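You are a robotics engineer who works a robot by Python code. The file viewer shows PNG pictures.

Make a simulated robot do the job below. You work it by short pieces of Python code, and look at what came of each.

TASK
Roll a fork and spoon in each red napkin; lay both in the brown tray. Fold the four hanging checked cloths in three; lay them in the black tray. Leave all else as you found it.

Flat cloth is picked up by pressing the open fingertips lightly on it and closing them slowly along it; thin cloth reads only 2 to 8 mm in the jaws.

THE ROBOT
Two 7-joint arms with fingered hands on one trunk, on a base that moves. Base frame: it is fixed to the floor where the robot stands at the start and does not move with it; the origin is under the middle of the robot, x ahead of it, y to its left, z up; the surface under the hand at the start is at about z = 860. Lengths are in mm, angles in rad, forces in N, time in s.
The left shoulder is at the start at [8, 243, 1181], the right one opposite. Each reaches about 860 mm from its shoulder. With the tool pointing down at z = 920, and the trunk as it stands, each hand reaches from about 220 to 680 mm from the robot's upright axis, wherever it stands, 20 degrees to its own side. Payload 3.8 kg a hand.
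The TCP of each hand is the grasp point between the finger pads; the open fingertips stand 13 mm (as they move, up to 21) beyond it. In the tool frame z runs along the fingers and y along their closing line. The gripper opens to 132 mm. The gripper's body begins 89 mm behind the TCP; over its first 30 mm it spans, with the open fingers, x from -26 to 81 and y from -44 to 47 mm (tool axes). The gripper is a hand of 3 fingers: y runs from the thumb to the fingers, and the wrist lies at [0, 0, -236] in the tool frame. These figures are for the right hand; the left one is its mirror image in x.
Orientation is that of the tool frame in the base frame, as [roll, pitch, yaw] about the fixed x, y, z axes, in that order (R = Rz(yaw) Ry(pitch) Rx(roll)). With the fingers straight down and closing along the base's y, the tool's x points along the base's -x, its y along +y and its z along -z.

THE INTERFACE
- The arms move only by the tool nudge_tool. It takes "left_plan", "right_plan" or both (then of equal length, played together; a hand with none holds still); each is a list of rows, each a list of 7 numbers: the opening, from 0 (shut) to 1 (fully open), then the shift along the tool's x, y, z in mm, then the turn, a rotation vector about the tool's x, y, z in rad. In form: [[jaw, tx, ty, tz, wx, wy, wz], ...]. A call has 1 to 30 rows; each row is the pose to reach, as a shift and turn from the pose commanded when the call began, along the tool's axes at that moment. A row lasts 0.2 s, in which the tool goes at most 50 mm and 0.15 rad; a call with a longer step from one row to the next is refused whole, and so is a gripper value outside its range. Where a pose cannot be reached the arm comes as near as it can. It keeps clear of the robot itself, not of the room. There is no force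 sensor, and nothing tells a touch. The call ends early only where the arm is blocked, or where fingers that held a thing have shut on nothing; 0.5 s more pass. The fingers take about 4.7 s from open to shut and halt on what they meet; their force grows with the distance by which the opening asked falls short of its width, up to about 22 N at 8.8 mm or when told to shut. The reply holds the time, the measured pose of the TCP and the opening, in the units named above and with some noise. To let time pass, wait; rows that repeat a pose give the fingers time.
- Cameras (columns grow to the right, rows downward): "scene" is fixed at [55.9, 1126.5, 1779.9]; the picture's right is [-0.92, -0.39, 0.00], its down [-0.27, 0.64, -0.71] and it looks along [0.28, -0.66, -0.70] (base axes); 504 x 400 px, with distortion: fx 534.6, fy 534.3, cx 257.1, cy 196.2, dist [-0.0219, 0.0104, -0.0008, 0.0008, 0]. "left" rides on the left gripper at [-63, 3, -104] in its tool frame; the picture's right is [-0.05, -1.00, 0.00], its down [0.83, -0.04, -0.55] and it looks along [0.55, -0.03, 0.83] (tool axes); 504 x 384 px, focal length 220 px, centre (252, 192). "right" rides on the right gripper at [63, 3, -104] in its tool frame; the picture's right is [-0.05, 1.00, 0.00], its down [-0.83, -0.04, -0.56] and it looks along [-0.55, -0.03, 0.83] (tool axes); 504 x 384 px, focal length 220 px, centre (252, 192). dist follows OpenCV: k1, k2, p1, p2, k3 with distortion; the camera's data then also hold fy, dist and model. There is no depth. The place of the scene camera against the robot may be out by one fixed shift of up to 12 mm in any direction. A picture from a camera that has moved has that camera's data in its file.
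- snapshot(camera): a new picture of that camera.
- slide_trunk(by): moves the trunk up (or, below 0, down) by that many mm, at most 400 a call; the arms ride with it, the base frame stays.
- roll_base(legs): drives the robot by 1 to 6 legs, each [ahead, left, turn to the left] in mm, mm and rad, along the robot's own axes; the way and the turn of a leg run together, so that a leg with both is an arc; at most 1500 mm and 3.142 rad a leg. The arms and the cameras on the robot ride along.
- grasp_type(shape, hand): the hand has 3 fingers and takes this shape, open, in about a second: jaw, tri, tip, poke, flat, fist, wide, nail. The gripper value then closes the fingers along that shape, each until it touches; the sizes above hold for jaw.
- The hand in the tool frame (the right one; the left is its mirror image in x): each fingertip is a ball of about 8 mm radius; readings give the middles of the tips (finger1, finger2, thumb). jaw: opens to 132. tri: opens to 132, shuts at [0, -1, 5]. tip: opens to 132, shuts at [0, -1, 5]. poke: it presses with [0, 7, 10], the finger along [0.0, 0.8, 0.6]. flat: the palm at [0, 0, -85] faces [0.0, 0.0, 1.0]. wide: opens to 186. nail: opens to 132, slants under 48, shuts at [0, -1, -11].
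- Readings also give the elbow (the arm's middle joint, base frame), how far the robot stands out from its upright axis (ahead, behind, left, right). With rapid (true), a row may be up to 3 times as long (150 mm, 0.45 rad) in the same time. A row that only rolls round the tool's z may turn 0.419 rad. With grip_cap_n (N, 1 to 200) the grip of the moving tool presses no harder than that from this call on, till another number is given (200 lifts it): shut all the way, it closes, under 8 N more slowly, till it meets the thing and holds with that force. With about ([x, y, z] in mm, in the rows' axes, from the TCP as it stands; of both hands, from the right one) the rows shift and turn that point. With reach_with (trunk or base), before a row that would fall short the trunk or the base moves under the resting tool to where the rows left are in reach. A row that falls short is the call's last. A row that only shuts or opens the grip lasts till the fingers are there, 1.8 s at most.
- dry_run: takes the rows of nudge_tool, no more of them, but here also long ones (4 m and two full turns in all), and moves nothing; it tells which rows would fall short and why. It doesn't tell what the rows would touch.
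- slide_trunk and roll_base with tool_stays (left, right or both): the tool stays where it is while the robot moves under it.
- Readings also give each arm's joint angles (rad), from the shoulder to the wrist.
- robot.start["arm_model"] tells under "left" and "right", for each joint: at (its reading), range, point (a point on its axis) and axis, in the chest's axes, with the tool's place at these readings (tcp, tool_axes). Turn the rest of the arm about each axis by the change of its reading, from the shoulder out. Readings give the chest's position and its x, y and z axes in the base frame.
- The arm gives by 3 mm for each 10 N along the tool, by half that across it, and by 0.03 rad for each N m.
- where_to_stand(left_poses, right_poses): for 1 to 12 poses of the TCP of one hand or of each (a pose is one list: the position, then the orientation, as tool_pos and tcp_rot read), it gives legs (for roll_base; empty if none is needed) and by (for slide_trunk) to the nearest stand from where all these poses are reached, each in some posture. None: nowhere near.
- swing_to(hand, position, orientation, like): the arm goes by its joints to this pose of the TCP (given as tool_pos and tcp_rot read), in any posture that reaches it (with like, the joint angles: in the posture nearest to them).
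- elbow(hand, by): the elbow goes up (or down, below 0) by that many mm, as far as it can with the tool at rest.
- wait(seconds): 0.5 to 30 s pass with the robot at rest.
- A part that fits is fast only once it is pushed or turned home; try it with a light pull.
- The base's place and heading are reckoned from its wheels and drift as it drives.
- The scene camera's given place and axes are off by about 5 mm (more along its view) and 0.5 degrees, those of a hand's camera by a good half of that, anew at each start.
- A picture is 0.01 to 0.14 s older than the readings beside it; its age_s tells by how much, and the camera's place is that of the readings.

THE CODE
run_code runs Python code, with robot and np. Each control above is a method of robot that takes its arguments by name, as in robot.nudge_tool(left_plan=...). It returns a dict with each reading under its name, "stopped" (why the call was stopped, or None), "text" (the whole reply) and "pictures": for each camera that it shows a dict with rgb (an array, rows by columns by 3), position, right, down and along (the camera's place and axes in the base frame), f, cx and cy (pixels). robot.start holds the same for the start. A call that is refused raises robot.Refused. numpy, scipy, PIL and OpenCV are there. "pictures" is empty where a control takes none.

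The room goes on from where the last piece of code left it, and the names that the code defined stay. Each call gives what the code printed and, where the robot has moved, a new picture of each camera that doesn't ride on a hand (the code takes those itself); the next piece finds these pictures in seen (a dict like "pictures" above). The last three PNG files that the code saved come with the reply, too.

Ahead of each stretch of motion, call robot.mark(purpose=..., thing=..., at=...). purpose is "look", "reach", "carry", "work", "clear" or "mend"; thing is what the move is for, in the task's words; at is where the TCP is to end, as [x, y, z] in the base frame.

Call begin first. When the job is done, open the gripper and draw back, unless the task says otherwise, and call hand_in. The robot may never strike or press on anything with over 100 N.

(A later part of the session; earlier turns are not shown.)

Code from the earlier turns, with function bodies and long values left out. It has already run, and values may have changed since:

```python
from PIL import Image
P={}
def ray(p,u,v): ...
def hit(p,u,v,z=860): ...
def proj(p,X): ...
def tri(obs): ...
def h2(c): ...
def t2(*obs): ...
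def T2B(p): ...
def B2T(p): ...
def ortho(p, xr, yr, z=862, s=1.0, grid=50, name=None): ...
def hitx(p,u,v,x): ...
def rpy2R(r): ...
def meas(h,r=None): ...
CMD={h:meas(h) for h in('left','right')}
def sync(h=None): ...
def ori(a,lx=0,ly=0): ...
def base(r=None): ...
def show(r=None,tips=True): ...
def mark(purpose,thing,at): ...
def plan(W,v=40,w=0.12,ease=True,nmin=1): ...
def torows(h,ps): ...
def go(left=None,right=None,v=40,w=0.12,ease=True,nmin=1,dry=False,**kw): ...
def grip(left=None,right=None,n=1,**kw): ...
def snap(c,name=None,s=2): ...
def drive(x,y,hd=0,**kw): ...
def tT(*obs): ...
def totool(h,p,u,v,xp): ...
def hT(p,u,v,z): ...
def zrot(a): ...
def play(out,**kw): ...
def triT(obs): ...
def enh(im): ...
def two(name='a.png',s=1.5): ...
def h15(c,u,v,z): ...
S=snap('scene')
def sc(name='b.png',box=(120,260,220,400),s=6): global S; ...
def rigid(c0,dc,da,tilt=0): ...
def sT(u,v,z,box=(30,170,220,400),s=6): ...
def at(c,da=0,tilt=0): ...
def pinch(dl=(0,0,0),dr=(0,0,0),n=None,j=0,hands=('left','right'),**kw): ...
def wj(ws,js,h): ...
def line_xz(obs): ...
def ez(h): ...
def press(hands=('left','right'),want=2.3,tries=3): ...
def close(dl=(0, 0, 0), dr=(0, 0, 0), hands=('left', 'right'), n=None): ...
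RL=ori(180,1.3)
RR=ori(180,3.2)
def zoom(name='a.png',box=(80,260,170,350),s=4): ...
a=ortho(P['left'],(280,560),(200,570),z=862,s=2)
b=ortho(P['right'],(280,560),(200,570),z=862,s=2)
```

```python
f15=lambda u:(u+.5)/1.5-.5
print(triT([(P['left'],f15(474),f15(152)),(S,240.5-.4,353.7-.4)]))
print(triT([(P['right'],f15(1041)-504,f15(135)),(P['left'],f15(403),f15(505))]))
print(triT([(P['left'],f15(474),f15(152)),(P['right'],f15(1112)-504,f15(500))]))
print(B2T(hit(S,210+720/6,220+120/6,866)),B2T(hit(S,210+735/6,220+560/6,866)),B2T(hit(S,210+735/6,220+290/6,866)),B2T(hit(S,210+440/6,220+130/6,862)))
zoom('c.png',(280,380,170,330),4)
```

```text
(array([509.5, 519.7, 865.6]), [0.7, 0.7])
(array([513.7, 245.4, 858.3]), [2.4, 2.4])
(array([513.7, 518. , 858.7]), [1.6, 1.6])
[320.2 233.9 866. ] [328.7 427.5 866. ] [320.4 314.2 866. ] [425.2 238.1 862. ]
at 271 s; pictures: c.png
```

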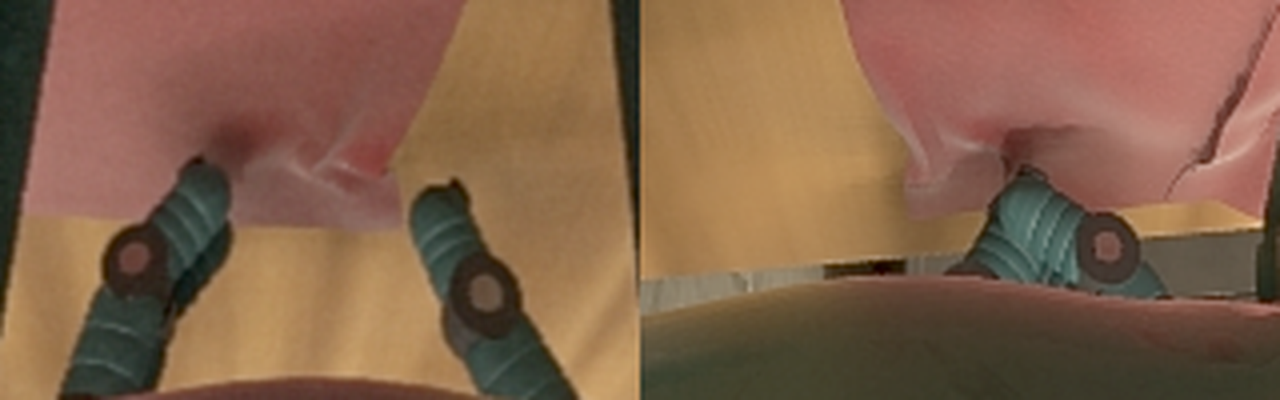

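```python
mark('mend','red napkin',(484,385,872))
RL=ori(180,3.4);RR=ori(180,4.5)
play({'left':[(np.array([480+4*(i+1)/8,480,883]),RL,.35) for i in range(8)],'right':[(np.array([485,290,886-3*(i+1)/8]),RR,.35) for i in range(8)]})
go(left=[((484,480,869),RL,.35)],right=[((485,290,875),RR,.35)],v=5)
press();show();zoom()
```

```text
press {'left': (np.float64(3.0), np.float64(872.0)), 'right': (np.float64(3.2), np.float64(878.2))}
left [484.7 480.6 872. ] err [0.7 0.6 3. ] 0.4 gap 45.5 q [1.36, 0.73, -1.24, 1.51, -1.68, 1.51, 1.05] elb [ 326.1  722.7 1141. ]
   tips [[-12.5, 31.1, 6.1], [12.1, 31.7, 4.8], [0.3, -32.7, 4.5]]
right [485.5 290.  878.2] err [ 0.5 -0.   3.2] 0.3 gap 45.4 q [1.46, 0.62, -1.33, 1.41, 1.54, -1.47, -2.09] elb [ 333.    46.8 1155.8]
   tips [[11.0, 30.8, 6.2], [-11.9, 31.1, 5.8], [0.6, -32.5, 4.0]]
t 274.1 base [3.657, 365.892, -0.015] chest [ -15.5  368.3 1184. ]
at 274 s; pictures: scene, a.png
```

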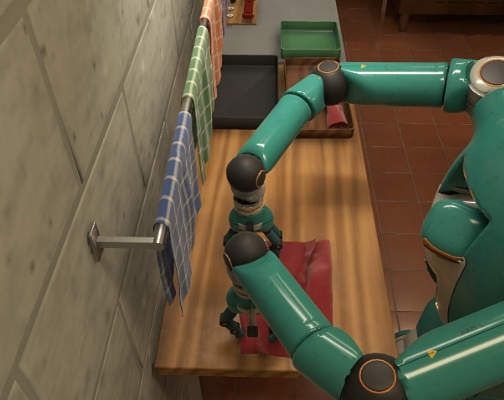

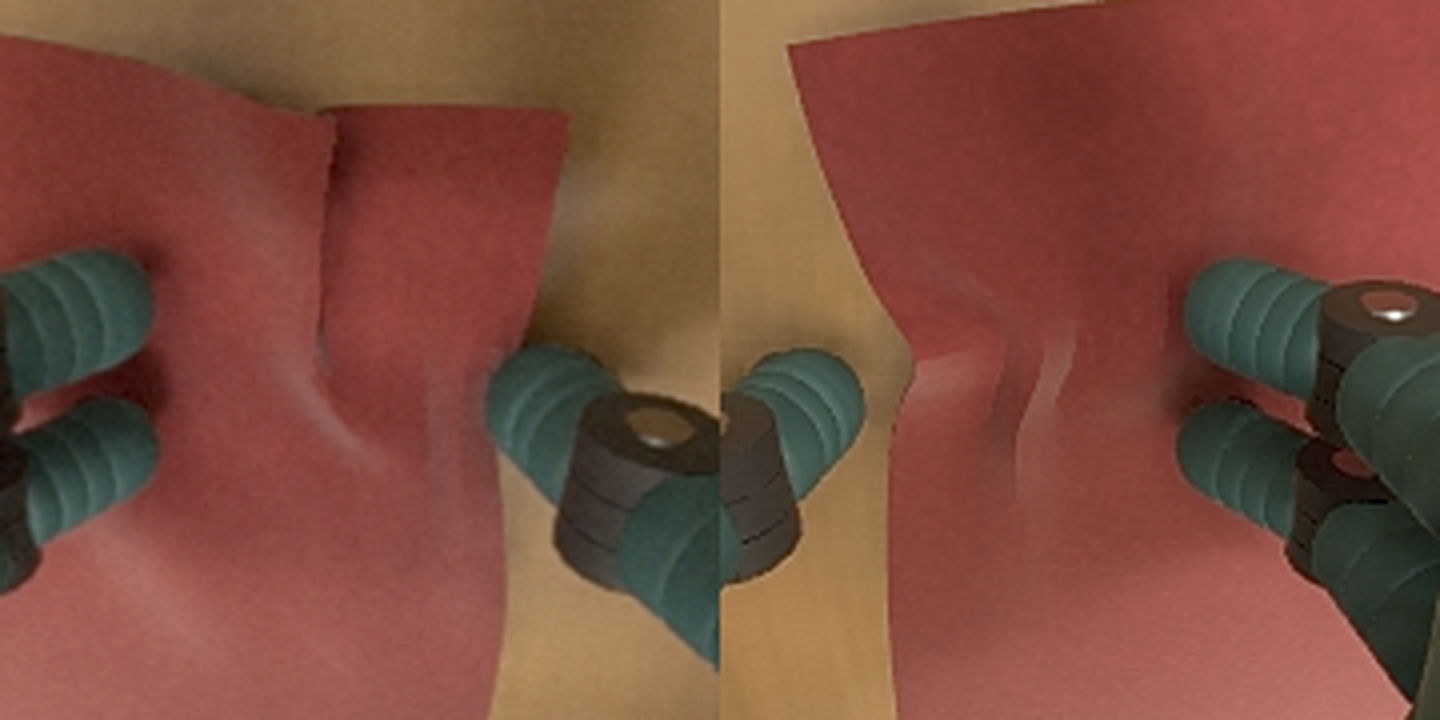

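```python
def leanclose(j0,j1,n,d={'left':3.7,'right':5.0},dx=0,dz=0,cap=10,hands=('left','right'),a=180,sgn=1):
    out={}
    for h in hands:
        p=CMD[h][0];out[h]=[]
        for i in range(n):
            f=(i+1)/n;j=j0+(j1-j0)*f;sep=17+132*j
            L=min(cap,np.degrees(np.arctan(d[h]/sep)))
            out[h].append((p+np.array([dx*f,0,dz*f]),ori(a,sgn*L),j))
    return play(out)
r=leanclose(.35,.16,5,dx=-4,dz=.6);show();zoom()
```

```text
left [480.7 480.  872.4] err [0.7 0.  2.8] 0.4 gap 23.2 q [1.36, 0.72, -1.24, 1.49, -1.65, 1.52, 1.03] elb [ 327.6  720.3 1139.9]
   tips [[-12.2, 16.0, 4.2], [12.7, 17.1, 4.2], [0.2, -18.1, 3.1]]
right [481.4 290.2 878.4] err [0.4 0.2 2.8] 0.5 gap 20.5 q [1.46, 0.6, -1.32, 1.36, 1.58, -1.5, -2.12] elb [ 334.9   51.3 1155.1]
   tips [[12.0, 14.5, 4.2], [-12.1, 14.4, 4.1], [0.4, -13.9, 1.5]]
t 275.6 base [3.657, 365.892, -0.015] chest [ -15.6  368.4 1184.1]
at 276 s; pictures: scene, a.png
```

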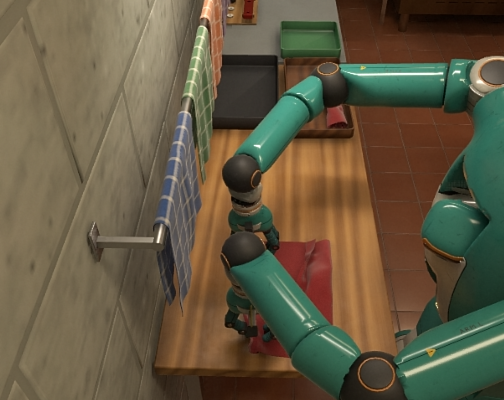

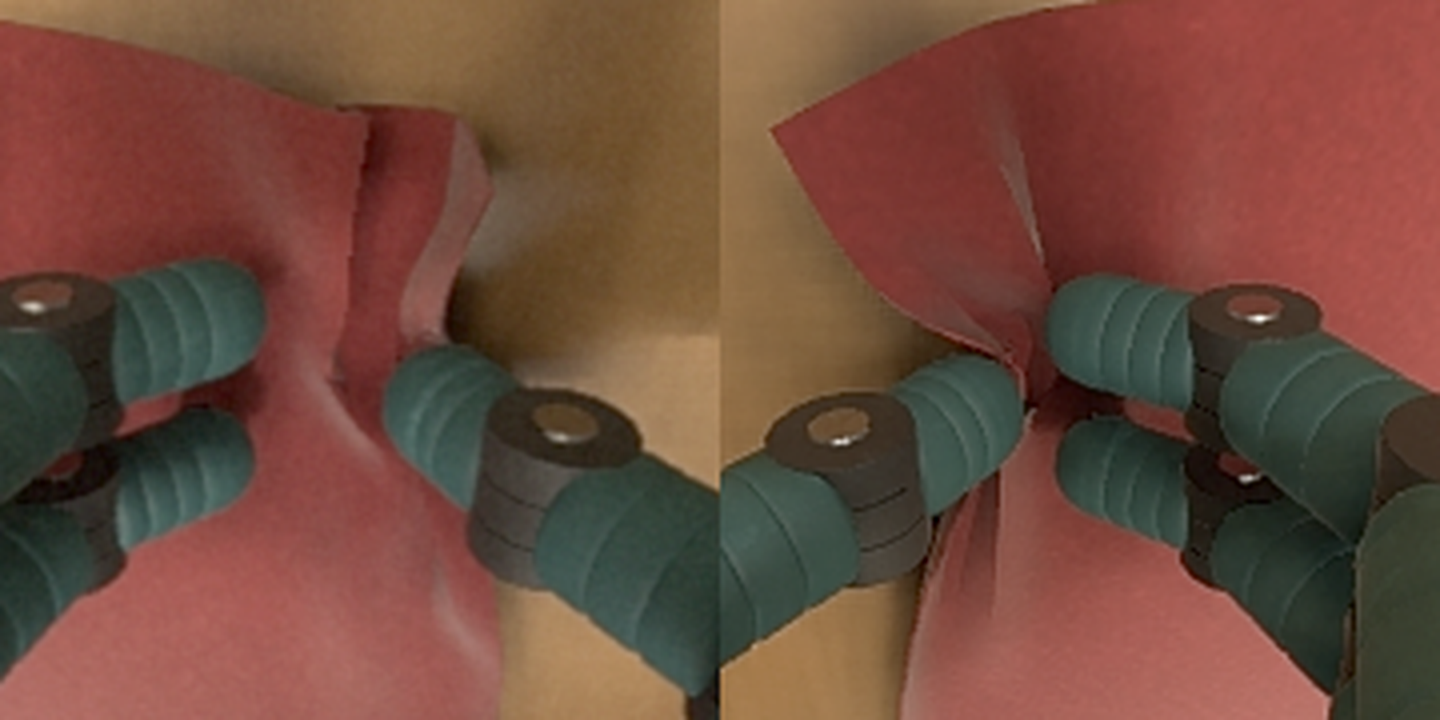

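```python
r=leanclose(.16,0,5,dx=-2,dz=0,cap=8.5);show();zoom()
```

```text
left [478.5 479.9 872.5] err [ 0.5 -0.1  2.9] 0.5 gap 0.0 q [1.37, 0.7, -1.24, 1.44, -1.61, 1.55, 1.0] elb [ 329.6  714.1 1139. ]
   tips [[-11.8, 4.0, 5.8], [11.7, 5.3, 6.5], [-0.3, -4.5, 3.7]]
right [479.1 290.2 878.4] err [0.1 0.2 2.8] 0.5 gap 0.0 q [1.46, 0.6, -1.32, 1.35, 1.59, -1.51, -2.13] elb [ 334.6   53.8 1154.1]
   tips [[12.1, -0.6, 4.3], [-12.4, 0.6, 4.3], [-0.3, 0.5, 2.0]]
t 278.6 base [3.657, 365.892, -0.015] chest [ -15.7  368.3 1184.1]
at 279 s; pictures: scene, a.png
```

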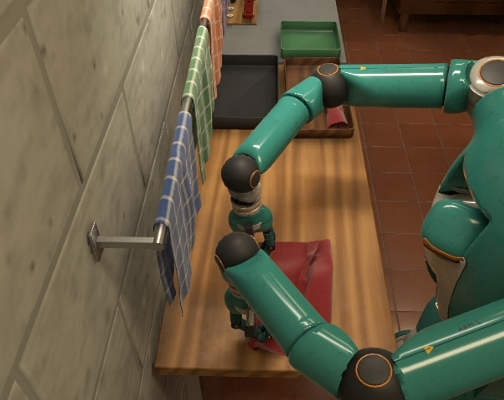

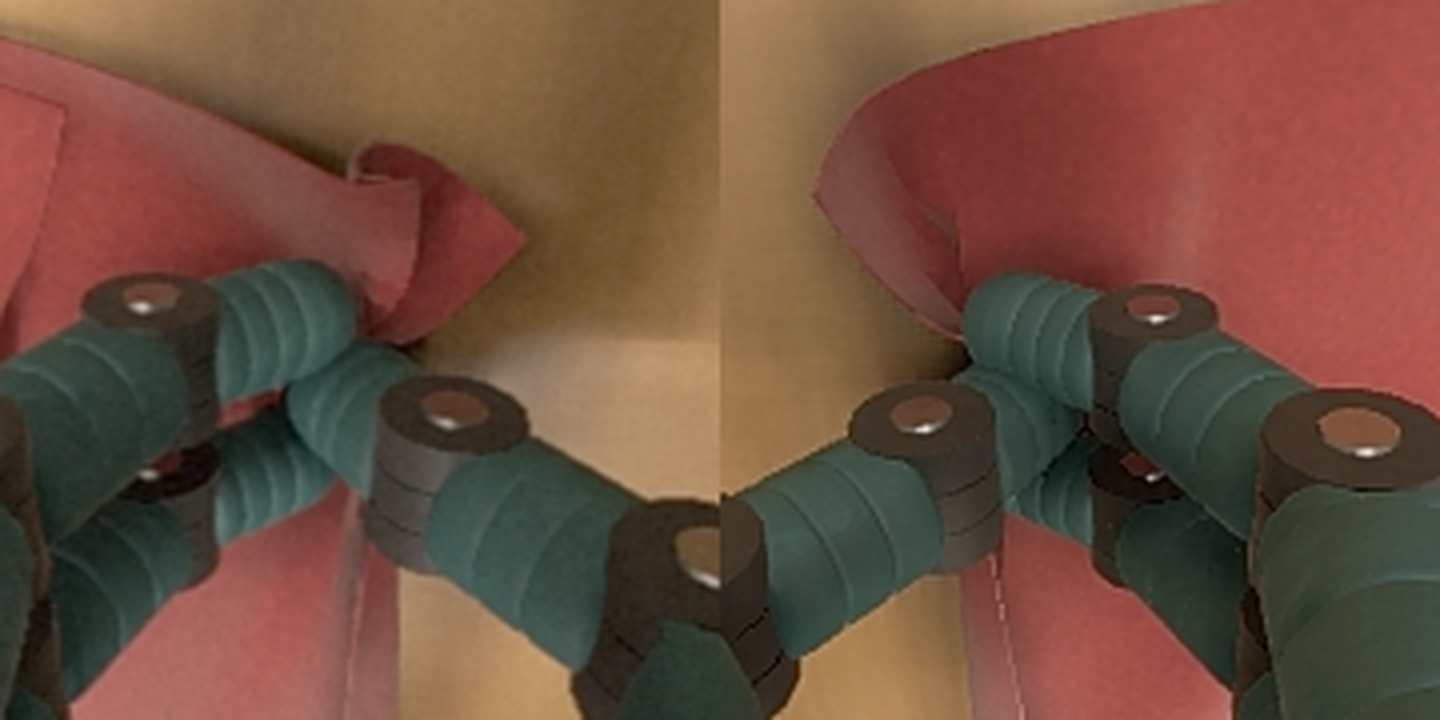

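```python
go(left=[((474,480,888),ori(180,4),0)],right=[((475,290,893),ori(180,4),0)],v=7)
show();two('b.png');zoom()
```

```text
left [473.9 480.5 891.3] err [-0.1  0.5  3.3] 0.2 gap 0.0 q [1.38, 0.76, -1.22, 1.56, -1.64, 1.54, 1.08] elb [ 324.6  729.9 1150. ]
   tips [[-11.1, 3.8, 5.3], [11.8, 3.6, 6.5], [-0.3, -4.5, 3.7]]
right [475.  290.2 896. ] err [0.  0.2 3. ] 0.3 gap 0.0 q [1.48, 0.65, -1.31, 1.48, 1.55, -1.49, -2.04] elb [ 331.9   38.4 1165. ]
   tips [[12.4, -0.8, 4.4], [-12.4, 0.6, 4.3], [0.4, 1.8, 2.5]]
t 283.5 base [3.657, 365.892, -0.015] chest [ -15.6  368.3 1184.1]
at 284 s; pictures: scene, b.png, a.png
```

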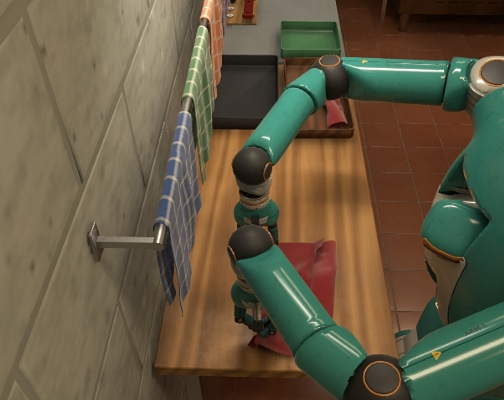

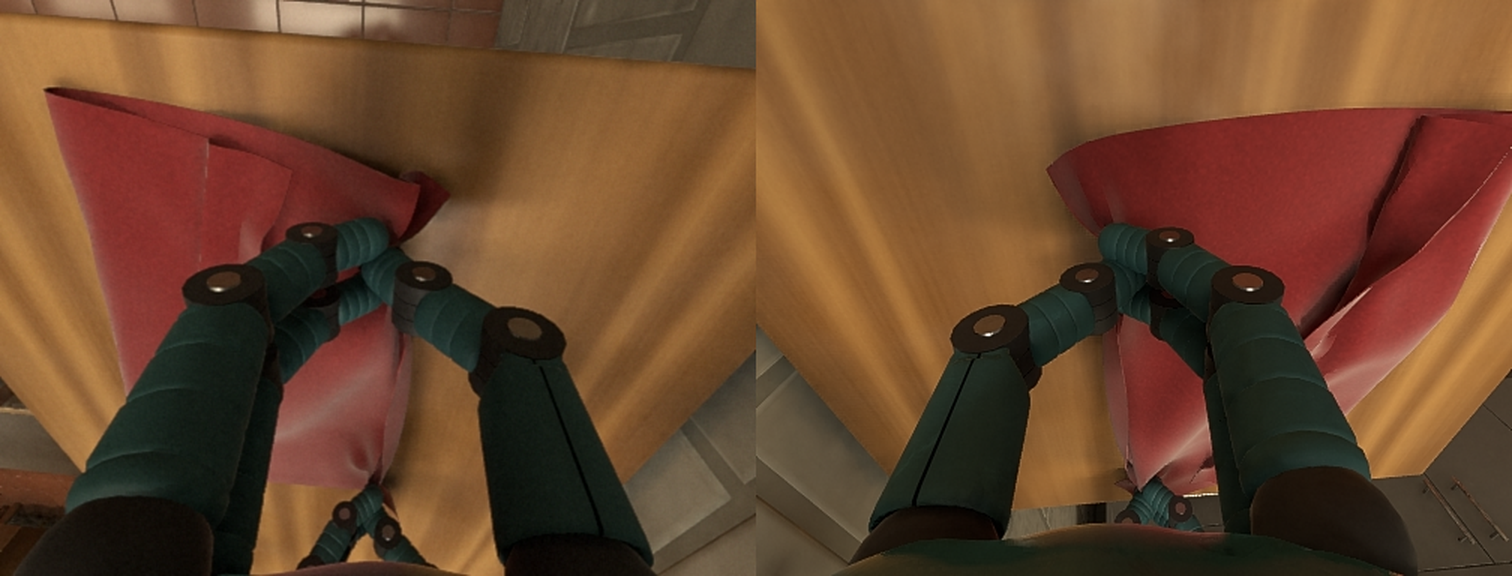

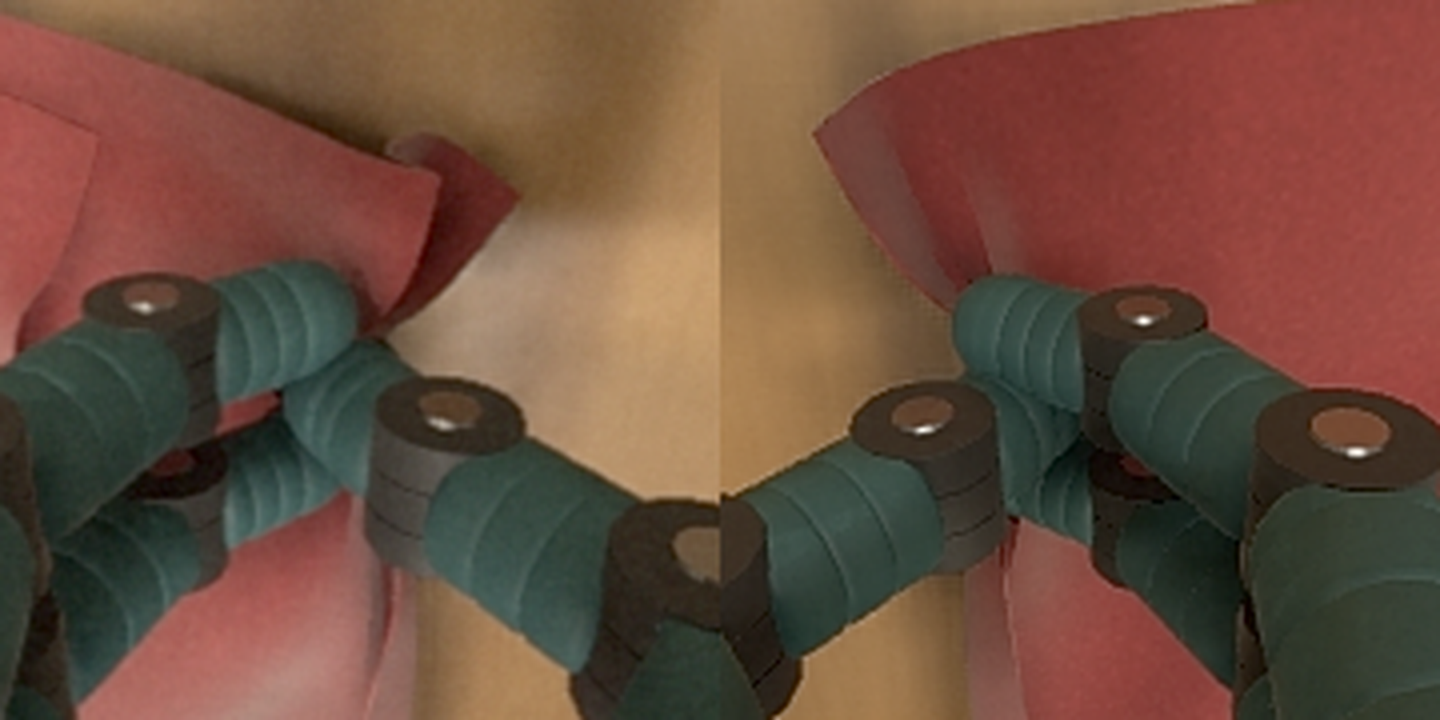

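```python
sync();mark('work','red napkin',(305,385,900))
R0=ori(180)
path=[(445,935),(395,955),(340,938),(308,903)]
go(left=[((x,480,z),ori(180,l),0) for (x,z),l in zip(path,(3,1,0,0))],right=[((x,290,z+4),ori(180,l),0) for (x,z),l in zip(path,(3,1,0,0))],v=16)
show(tips=False);two('a.png')
```

```text
left [309.1 479.5 903. ] err [ 1.1 -0.5  0. ] 0.4 gap 0.0 q [1.3, 0.91, -1.23, 2.28, -1.75, 1.56, 1.63] elb [ 300.2  777.  1148.1]
right [308.3 290.1 907.2] err [0.3 0.1 0.2] 0.2 gap 0.0 q [1.44, 0.8, -1.33, 2.21, 1.43, -1.5, -1.45] elb [ 315.2   -6.6 1169. ]
t 288.0 base [3.657, 365.892, -0.015] chest [ -15.1  368.4 1183.8]
at 288 s; pictures: scene, a.png
```

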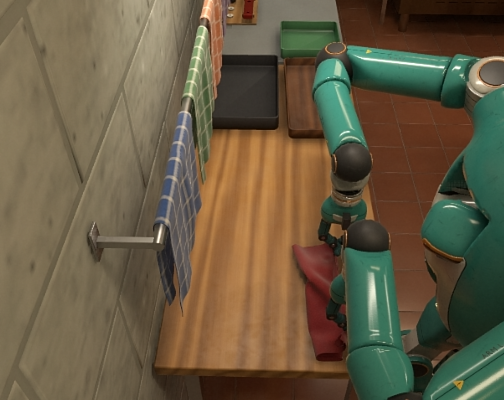

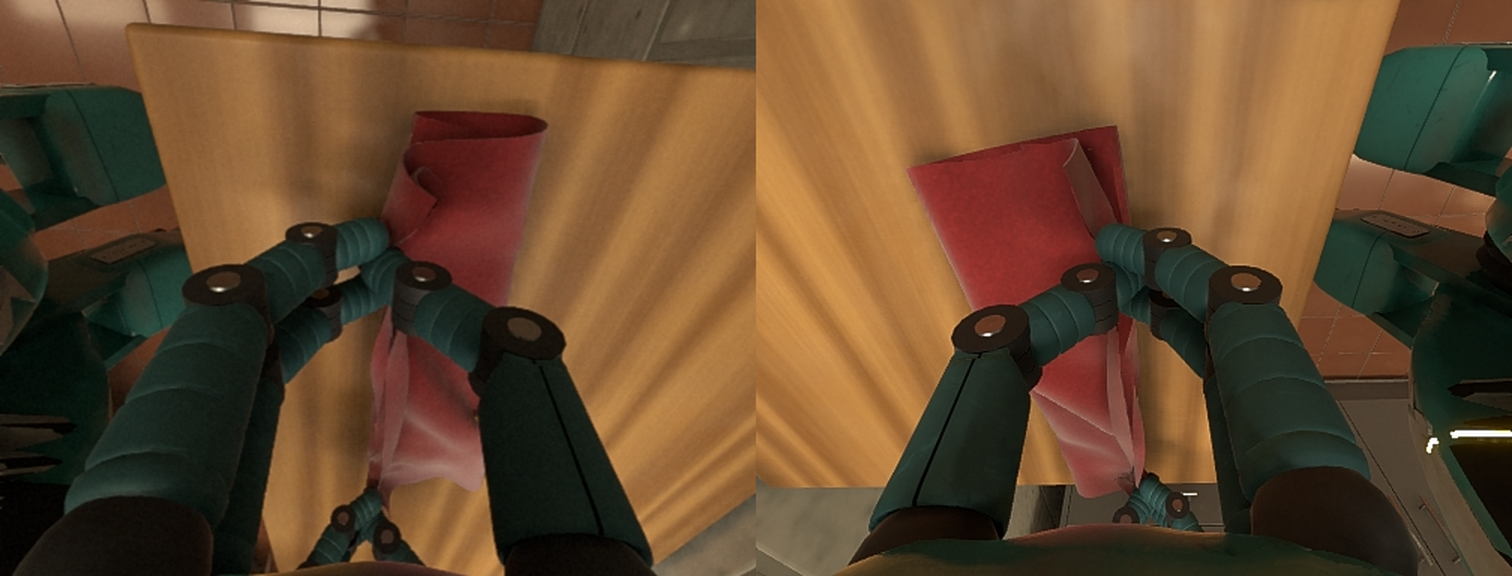

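```python
for c,u,v in [('left',548,125),('left',510,295),('left',415,113),('right',908,168),('right',970,305),('right',1117,126),('right',1035,400)]: print(c,u,v,h15(c,u,v,865))
go(left=[((297,480,888),R0,0),((288,480,875),R0,0)],right=[((291,290,892),R0,0),((277,290,879),R0,0)],v=10)
show(tips=False);two('a.png')
```

```text
left 548 125 [372.6 526.4 865. ]
left 510 295 [379.3 446.8 865. ]
left 415 113 [320.8 528.1 865. ]
right 908 168 [405.6 258.8 865. ]
right 970 305 [402.7 332.  865. ]
right 1117 126 [314.8 247.  865. ]
right 1035 400 [384.4 414.  865. ]
left [288.7 479.9 874.2] err [ 0.7 -0.1 -0.8] 0.5 gap 0.0 q [1.24, 0.89, -1.28, 2.33, -1.86, 1.55, 1.69] elb [ 295.8  776.7 1128. ]
right [277.5 290.2 879.8] err [0.5 0.2 0.8] 0.3 gap 0.0 q [1.4, 0.78, -1.4, 2.29, 1.33, -1.48, -1.35] elb [ 314.3   -3.8 1151.9]
t 290.5 base [3.657, 365.892, -0.015] chest [ -15.6  368.4 1184.1]
at 291 s; pictures: scene, a.png
```

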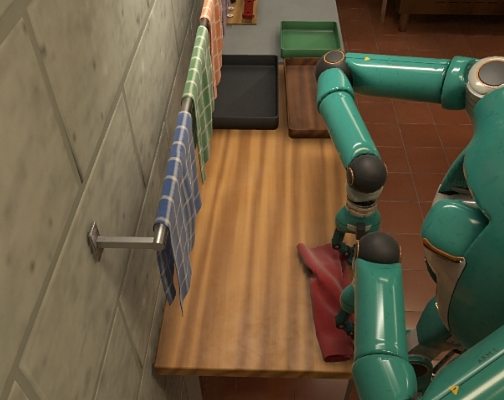

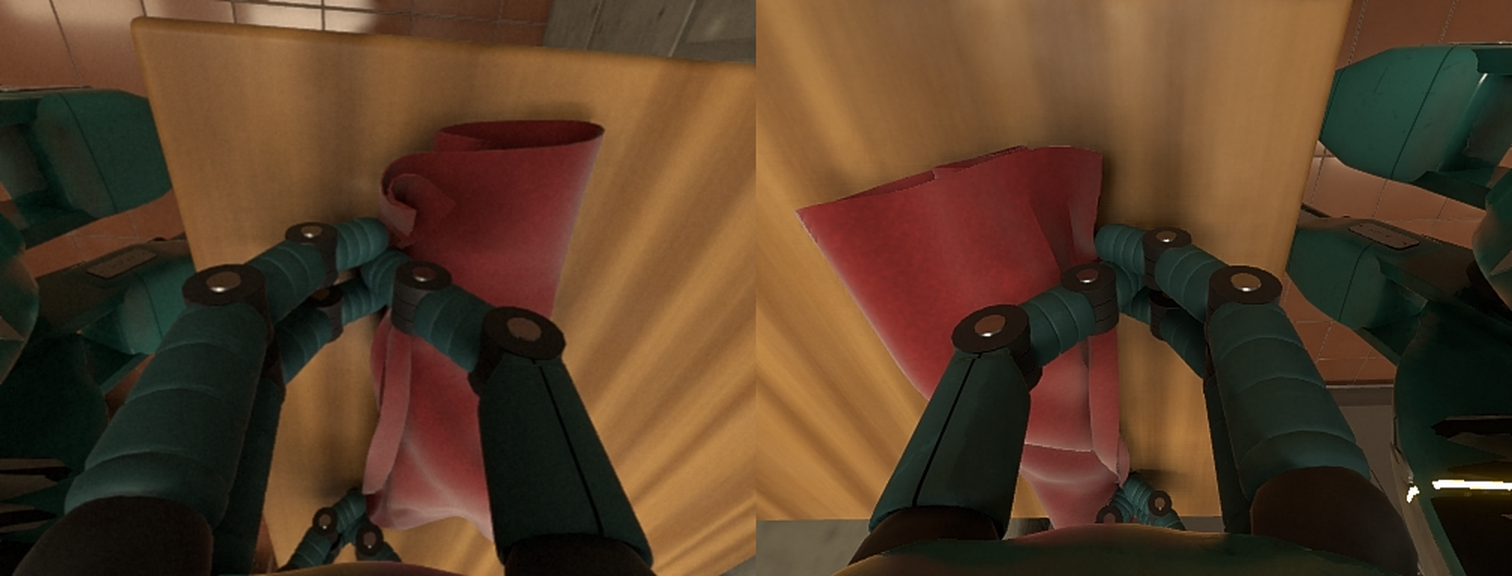

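```python
mark('clear','red napkin',(262,385,900))
xl,xr=288,277
out={'left':[],'right':[]}
for i,(dx,z,l,j) in enumerate([(0,-1.5,0,.06),(0,-2,0,.1),(-2,-2,.5,.1),(-7,-2,1.5,.1),(-13,-2,3,.1),(-19,-1.5,4.5,.1),(-25,0,6,.1),(-29,6,7,.12),(-28,16,7,.16),(-20,30,5,.2),(-5,44,3,.24),(8,52,1,.28)]):
    out['left'].append((np.array([xl+dx,480,875+z]),ori(180,l),j));out['right'].append((np.array([xr+dx,290,879.5+z]),ori(180,l),j))
r=play(out);show(tips=False);two('a.png')
a=ortho(P['left'],(220,440),(200,570),z=864,s=2);b=ortho(P['right'],(220,440),(200,570),z=864,s=2)
Image.fromarray(np.hstack([a,b])).save('b.png')
```

```text
left [296.5 479.9 926.9] err [ 0.5 -0.1 -0.1] 0.3 gap 36.7 q [1.34, 0.93, -1.19, 2.33, -1.67, 1.58, 1.67] elb [ 300.9  778.9 1163.1]
right [285.6 290.3 932.7] err [0.6 0.3 1.2] 0.2 gap 36.2 q [1.48, 0.82, -1.3, 2.28, 1.51, -1.52, -1.39] elb [ 316.3   -6.8 1186. ]
t 294.2 base [3.657, 365.892, -0.015] chest [ -15.7  368.4 1184.2]
at 294 s; pictures: scene, a.png, b.png
```

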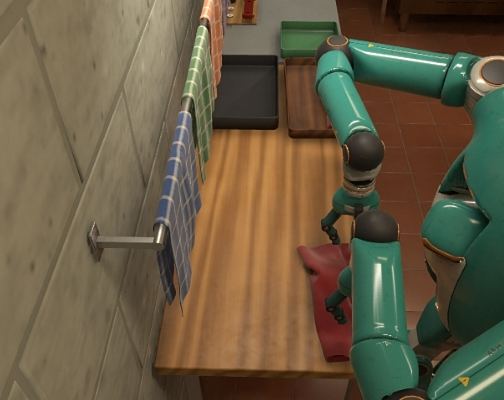

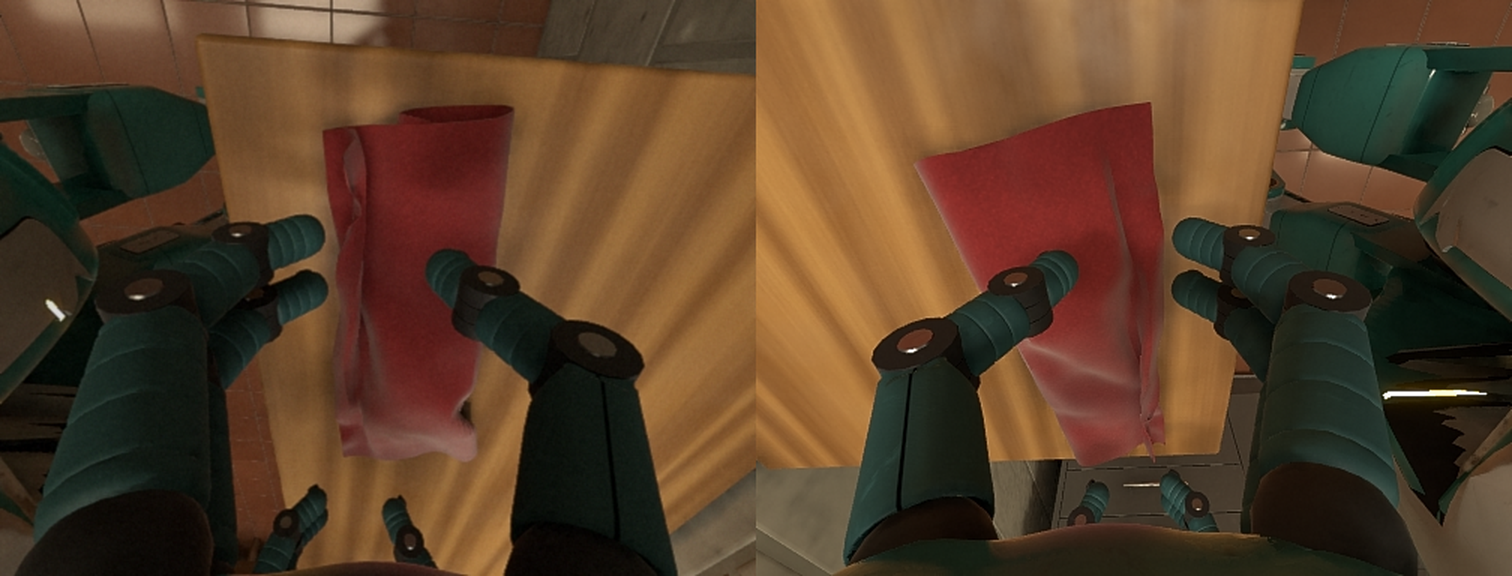

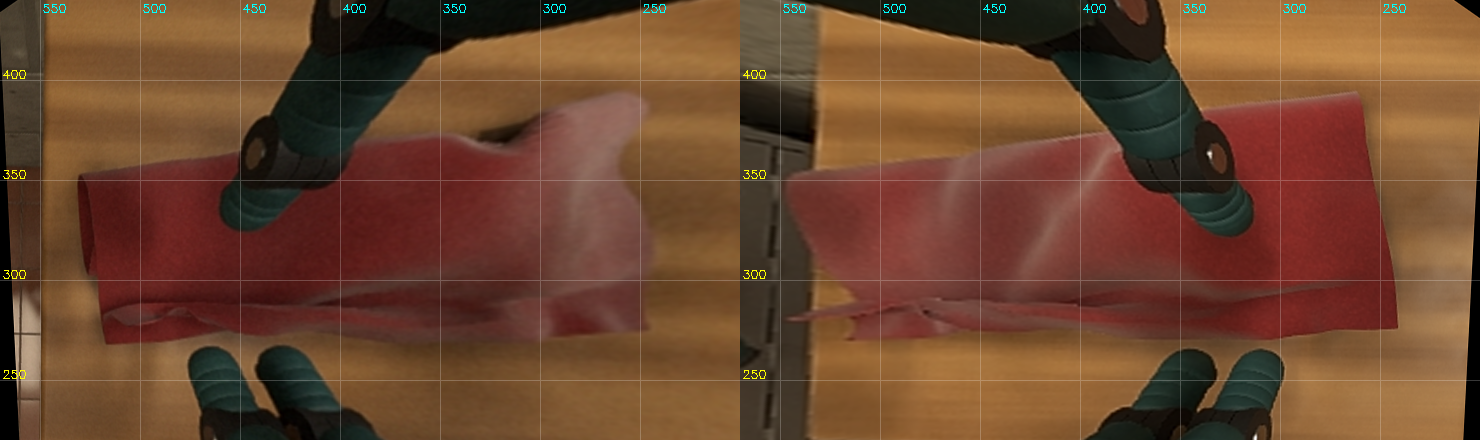

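```python
sc('b.png',(230,375,280,380),7);zoom('c.png',(50,330,90,370),2)
im=P['left']['rgb'][230:320,210:335].astype(float);im=np.clip(255*(im/255)**.7,0,255).astype(np.uint8)
im2=P['right']['rgb'][220:310,160:285].astype(float);im2=np.clip(255*(im2/255)**.7,0,255).astype(np.uint8)
Image.fromarray(np.hstack([im,im2])).resize((1500,540),Image.BICUBIC).save('a.png')
```

```text
at 294 s; pictures: b.png, c.png, a.png
```

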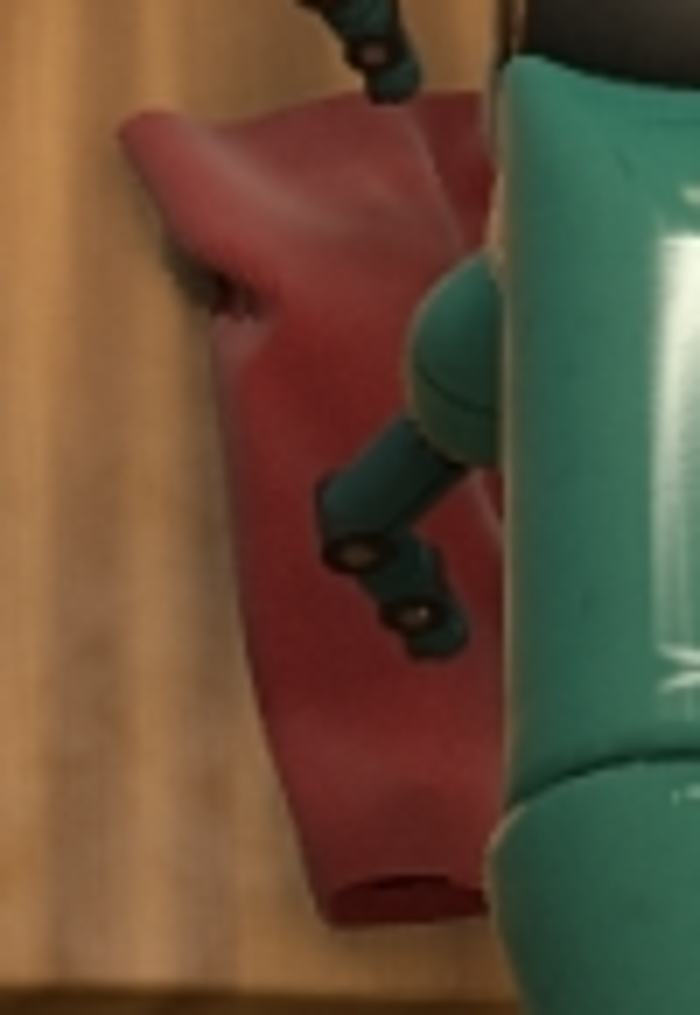

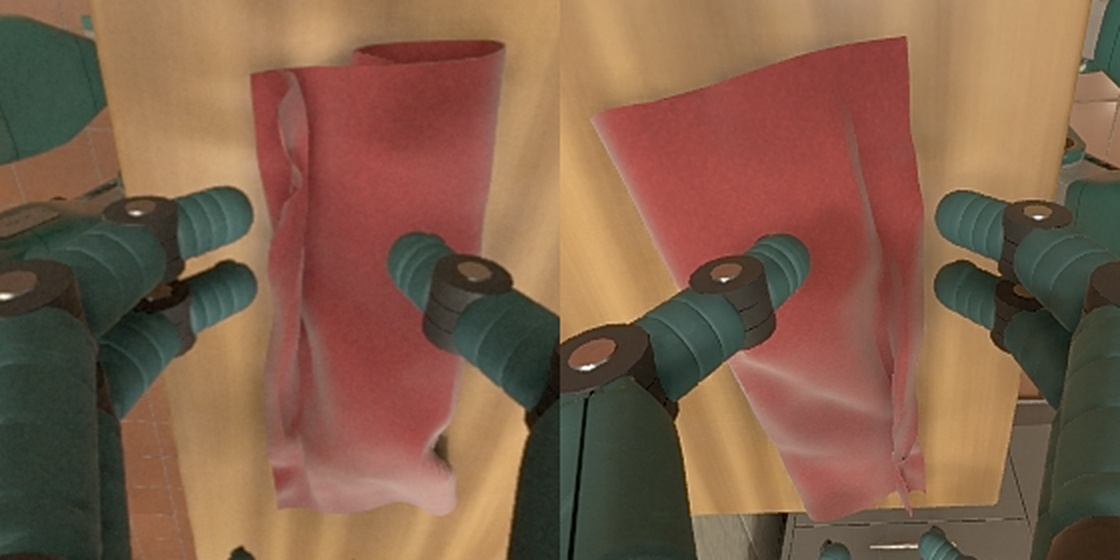

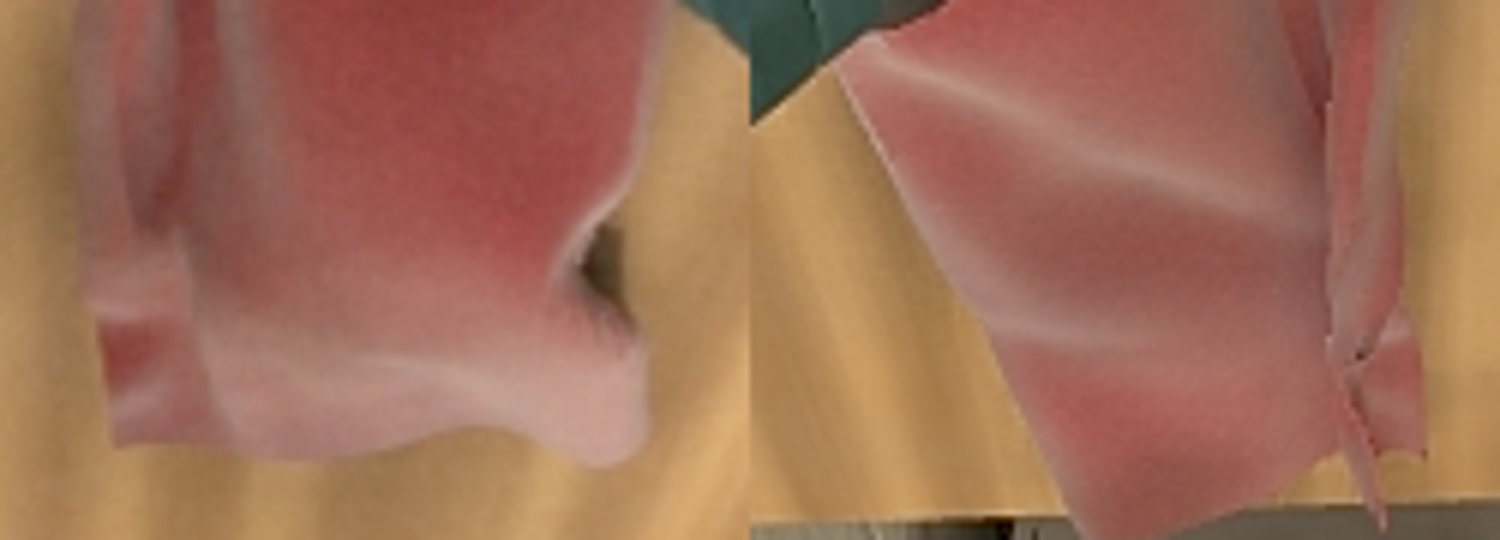

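```python
mark('reach','rolled napkin',(337,385,875))
RL=ori(180,3);RR=ori(180,2.5)
go(left=[((322,488,915),RL,.42),((330,492,895),RL,.47),((330,492,884),RL,.47)],right=[((330,280,925),RR,.6),((346,277,903),RR,.76),((346,277,890),RR,.76)],v=[4,4,6])
show();two('a.png')
```

```text
left [331.3 491.6 884.5] err [ 1.3 -0.4  0.5] 0.3 gap 60.8 q [1.26, 0.93, -1.23, 2.17, -1.74, 1.53, 1.49] elb [ 293.7  785.2 1141.1]
   tips [[-12.3, 39.2, 4.7], [11.5, 37.2, 4.7], [0.3, -39.8, 3.3]]
right [346.6 277.1 891. ] err [0.6 0.1 1. ] 0.4 gap 100.1 q [1.41, 0.82, -1.34, 2.05, 1.46, -1.46, -1.64] elb [ 309.3  -16.  1163. ]
   tips [[11.7, 58.0, 5.3], [-12.0, 58.1, 5.0], [0.0, -58.2, 3.7]]
t 299.0 base [3.657, 365.892, -0.015] chest [ -15.8  368.4 1184.2]
at 299 s; pictures: scene, a.png
```

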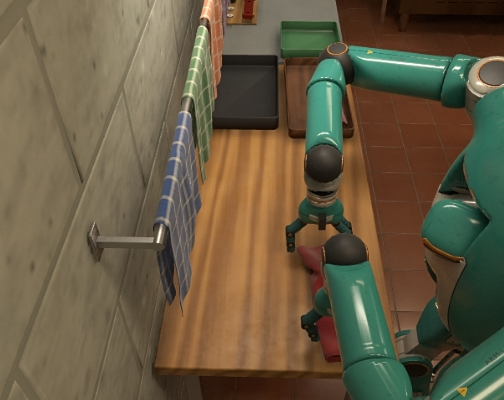

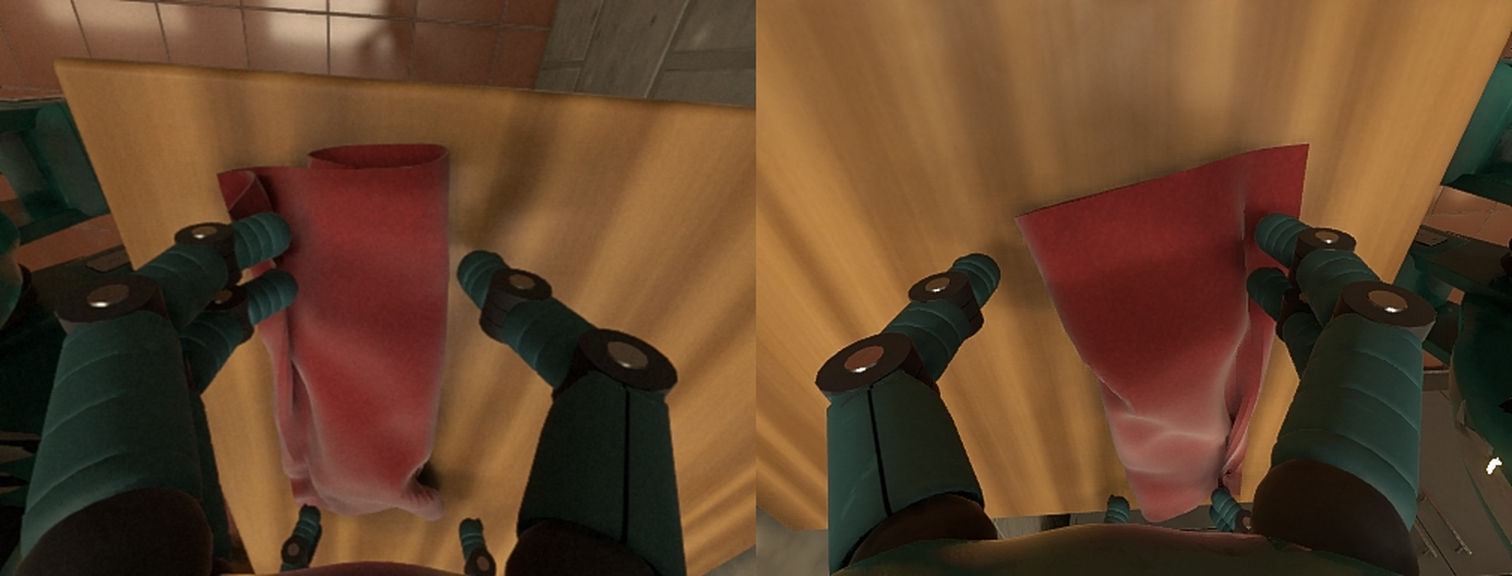

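```python
go(left=[((330,492,870),RL,.47)],right=[((346,277,874.5),RR,.76)],v=6)
print(ez('left'),ez('right'),meas('left')[0],meas('right')[0])
mark('work','rolled napkin',(322,385,872))
n=20;out={'left':[],'right':[]}
pl,pr=CMD['left'][0],CMD['right'][0]
for i in range(n):
    f=(i+1)/n;jr=.76*(1-f);jl=min(.47,jr);fl=1-jl/.47
    out['left'].append((pl+np.array([-7*fl,0,-.8*fl]),RL,jl));out['right'].append((pr+np.array([-23*f,0,-1*f]),RR,jr))
r=play(out);show();two('a.png')
```

```text
1.7000000000000455 1.1000000000000227 [330.8 491.8 871.7] [346.3 277.1 875.6]
left [323.7 491.5 870.7] err [ 0.7 -0.5  1.5] 0.3 gap 12.2 q [1.24, 0.92, -1.25, 2.18, -1.77, 1.52, 1.51] elb [ 290.5  785.2 1132.1]
   tips [[-11.6, 10.4, 3.9], [12.2, 11.9, 4.2], [0.3, -6.5, 0.0]]
right [323.3 277.4 874.3] err [0.3 0.4 0.8] 0.3 gap 10.4 q [1.37, 0.82, -1.36, 2.12, 1.41, -1.45, -1.57] elb [ 307.5  -18.6 1151.1]
   tips [[12.7, 8.1, 3.5], [-12.1, 8.3, 3.5], [-0.5, -7.0, 1.1]]
t 304.4 base [3.657, 365.892, -0.015] chest [ -16.1  368.3 1184.3]
at 305 s; pictures: scene, a.png
```

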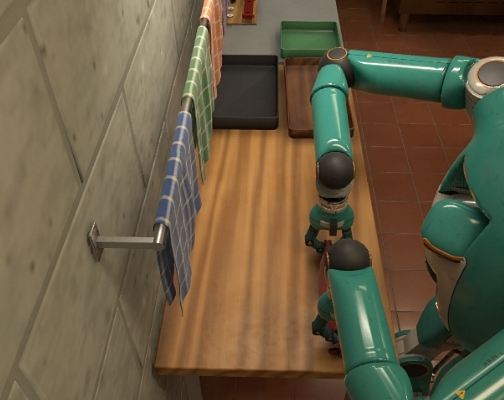

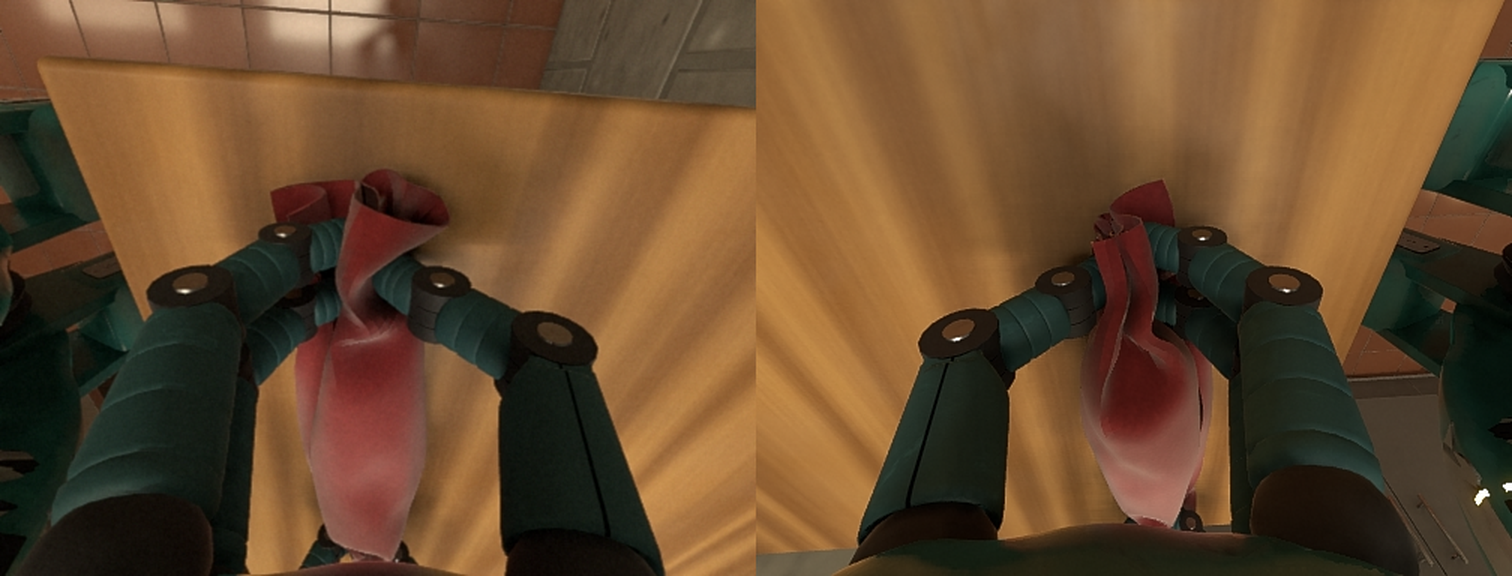

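```python
G0={h:CMD[h] for h in CMD};c0=(G0['left'][0]+G0['right'][0])/2;print(c0)
mark('carry','rolled napkin',(368,-319,975))
ws=[at((325,384,900)),at((345,360,950),tilt=-2),at((368,318,975),tilt=-2.7)]
go(left=wj(ws,[0]*3,'left'),right=wj(ws,[0]*3,'right'),v=[12,22,22])
show(tips=False);two('a.png');sc('b.png',(170,350,250,400),5)
```

```text
[323.  384.5 871.4]
left [368.4 424.8 972.5] err [ 0.3 -0.7 -0.4] 0.3 gap 5.9 q [1.5, 0.77, -1.16, 2.0, -1.57, 1.64, 1.54] elb [ 331.5  719.6 1189. ]
right [368.4 210.8 977.4] err [0.5 0.3 0.3] 0.1 gap 6.8 q [1.49, 1.08, -1.22, 2.12, 1.64, -1.54, -1.79] elb [ 273.3  -72.6 1222. ]
t 306.9 base [3.657, 365.892, -0.015] chest [ -16.   368.4 1184.4]
at 308 s; pictures: scene, a.png, b.png
```

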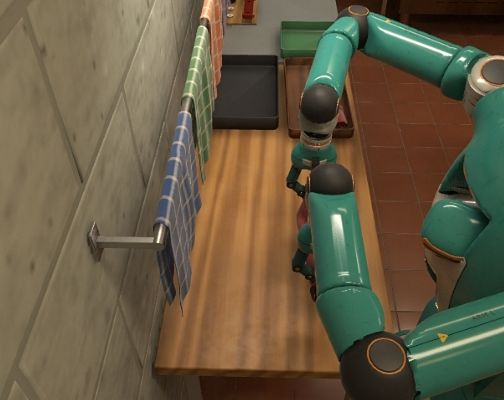

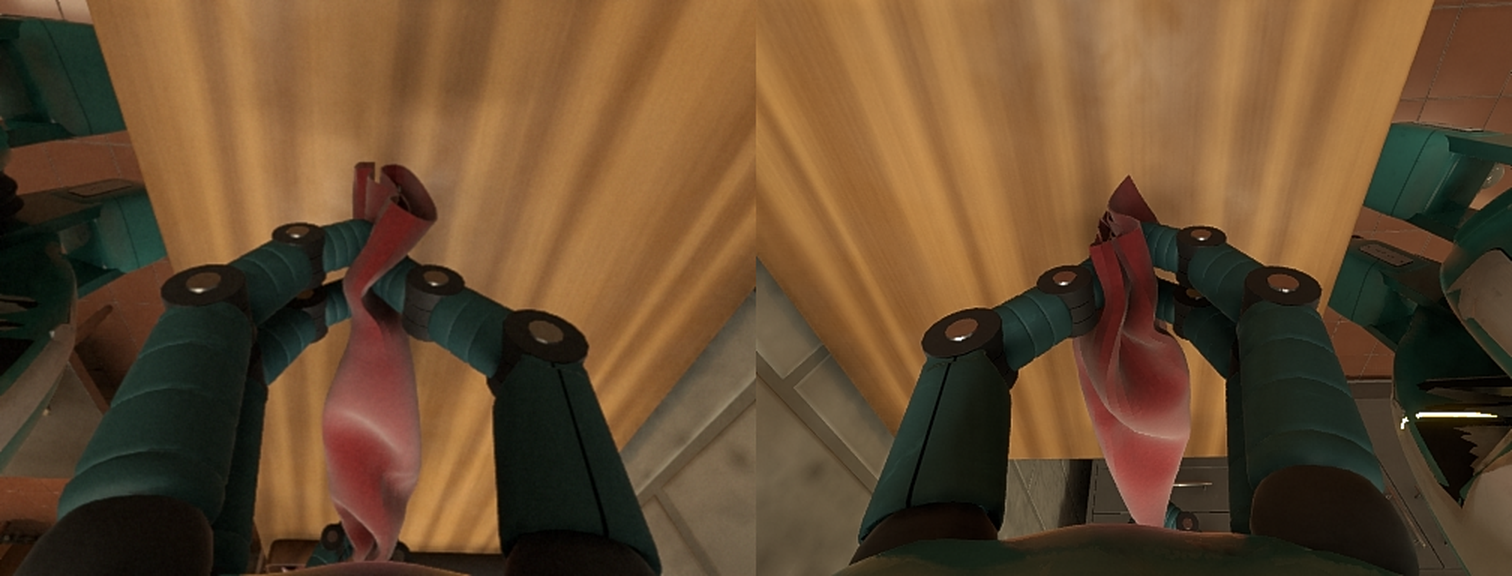

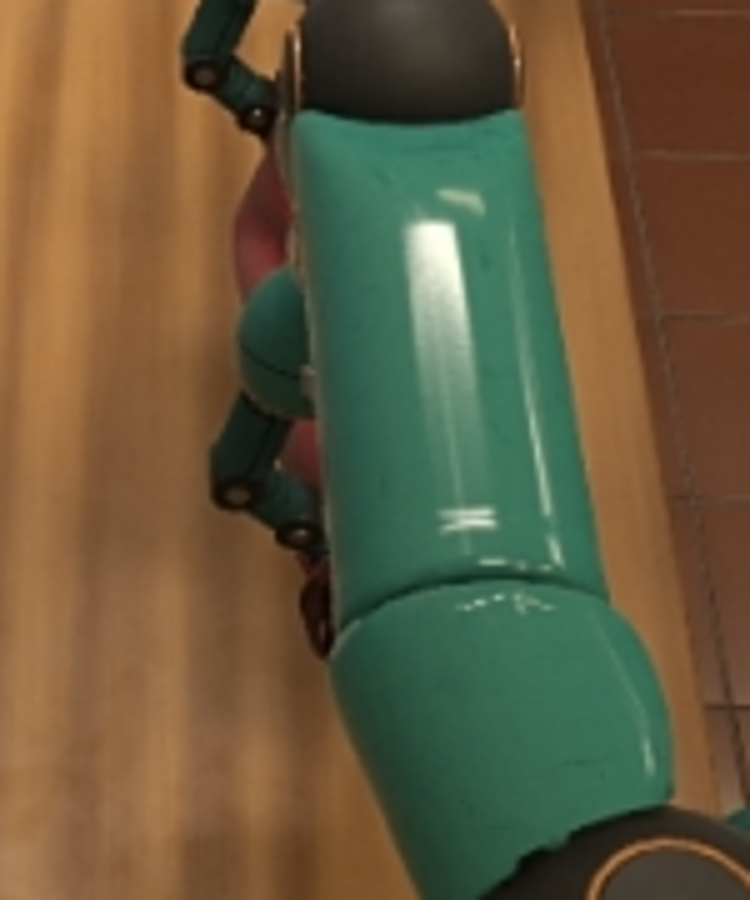

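```python
r=drive(2.5,-270,0);show(tips=False);two('a.png');sc('b.png',(20,170,230,380),6)
```

```text
left [ 366.8 -195.1  972.5] err [0. 0. 0.] 0.0 gap 5.9 q [1.5, 0.77, -1.16, 2.0, -1.57, 1.64, 1.54] elb [ 326.8   99.6 1189. ]
right [ 369.2 -409.2  977.6] err [0. 0. 0.] 0.0 gap 6.8 q [1.5, 1.08, -1.22, 2.12, 1.63, -1.54, -1.79] elb [ 277.8 -694.3 1221.9]
t 335.9 base [1.517, -256.218, 0.0] chest [ -16.8 -255.7 1184.4]
at 336 s; pictures: scene, a.png, b.png
```

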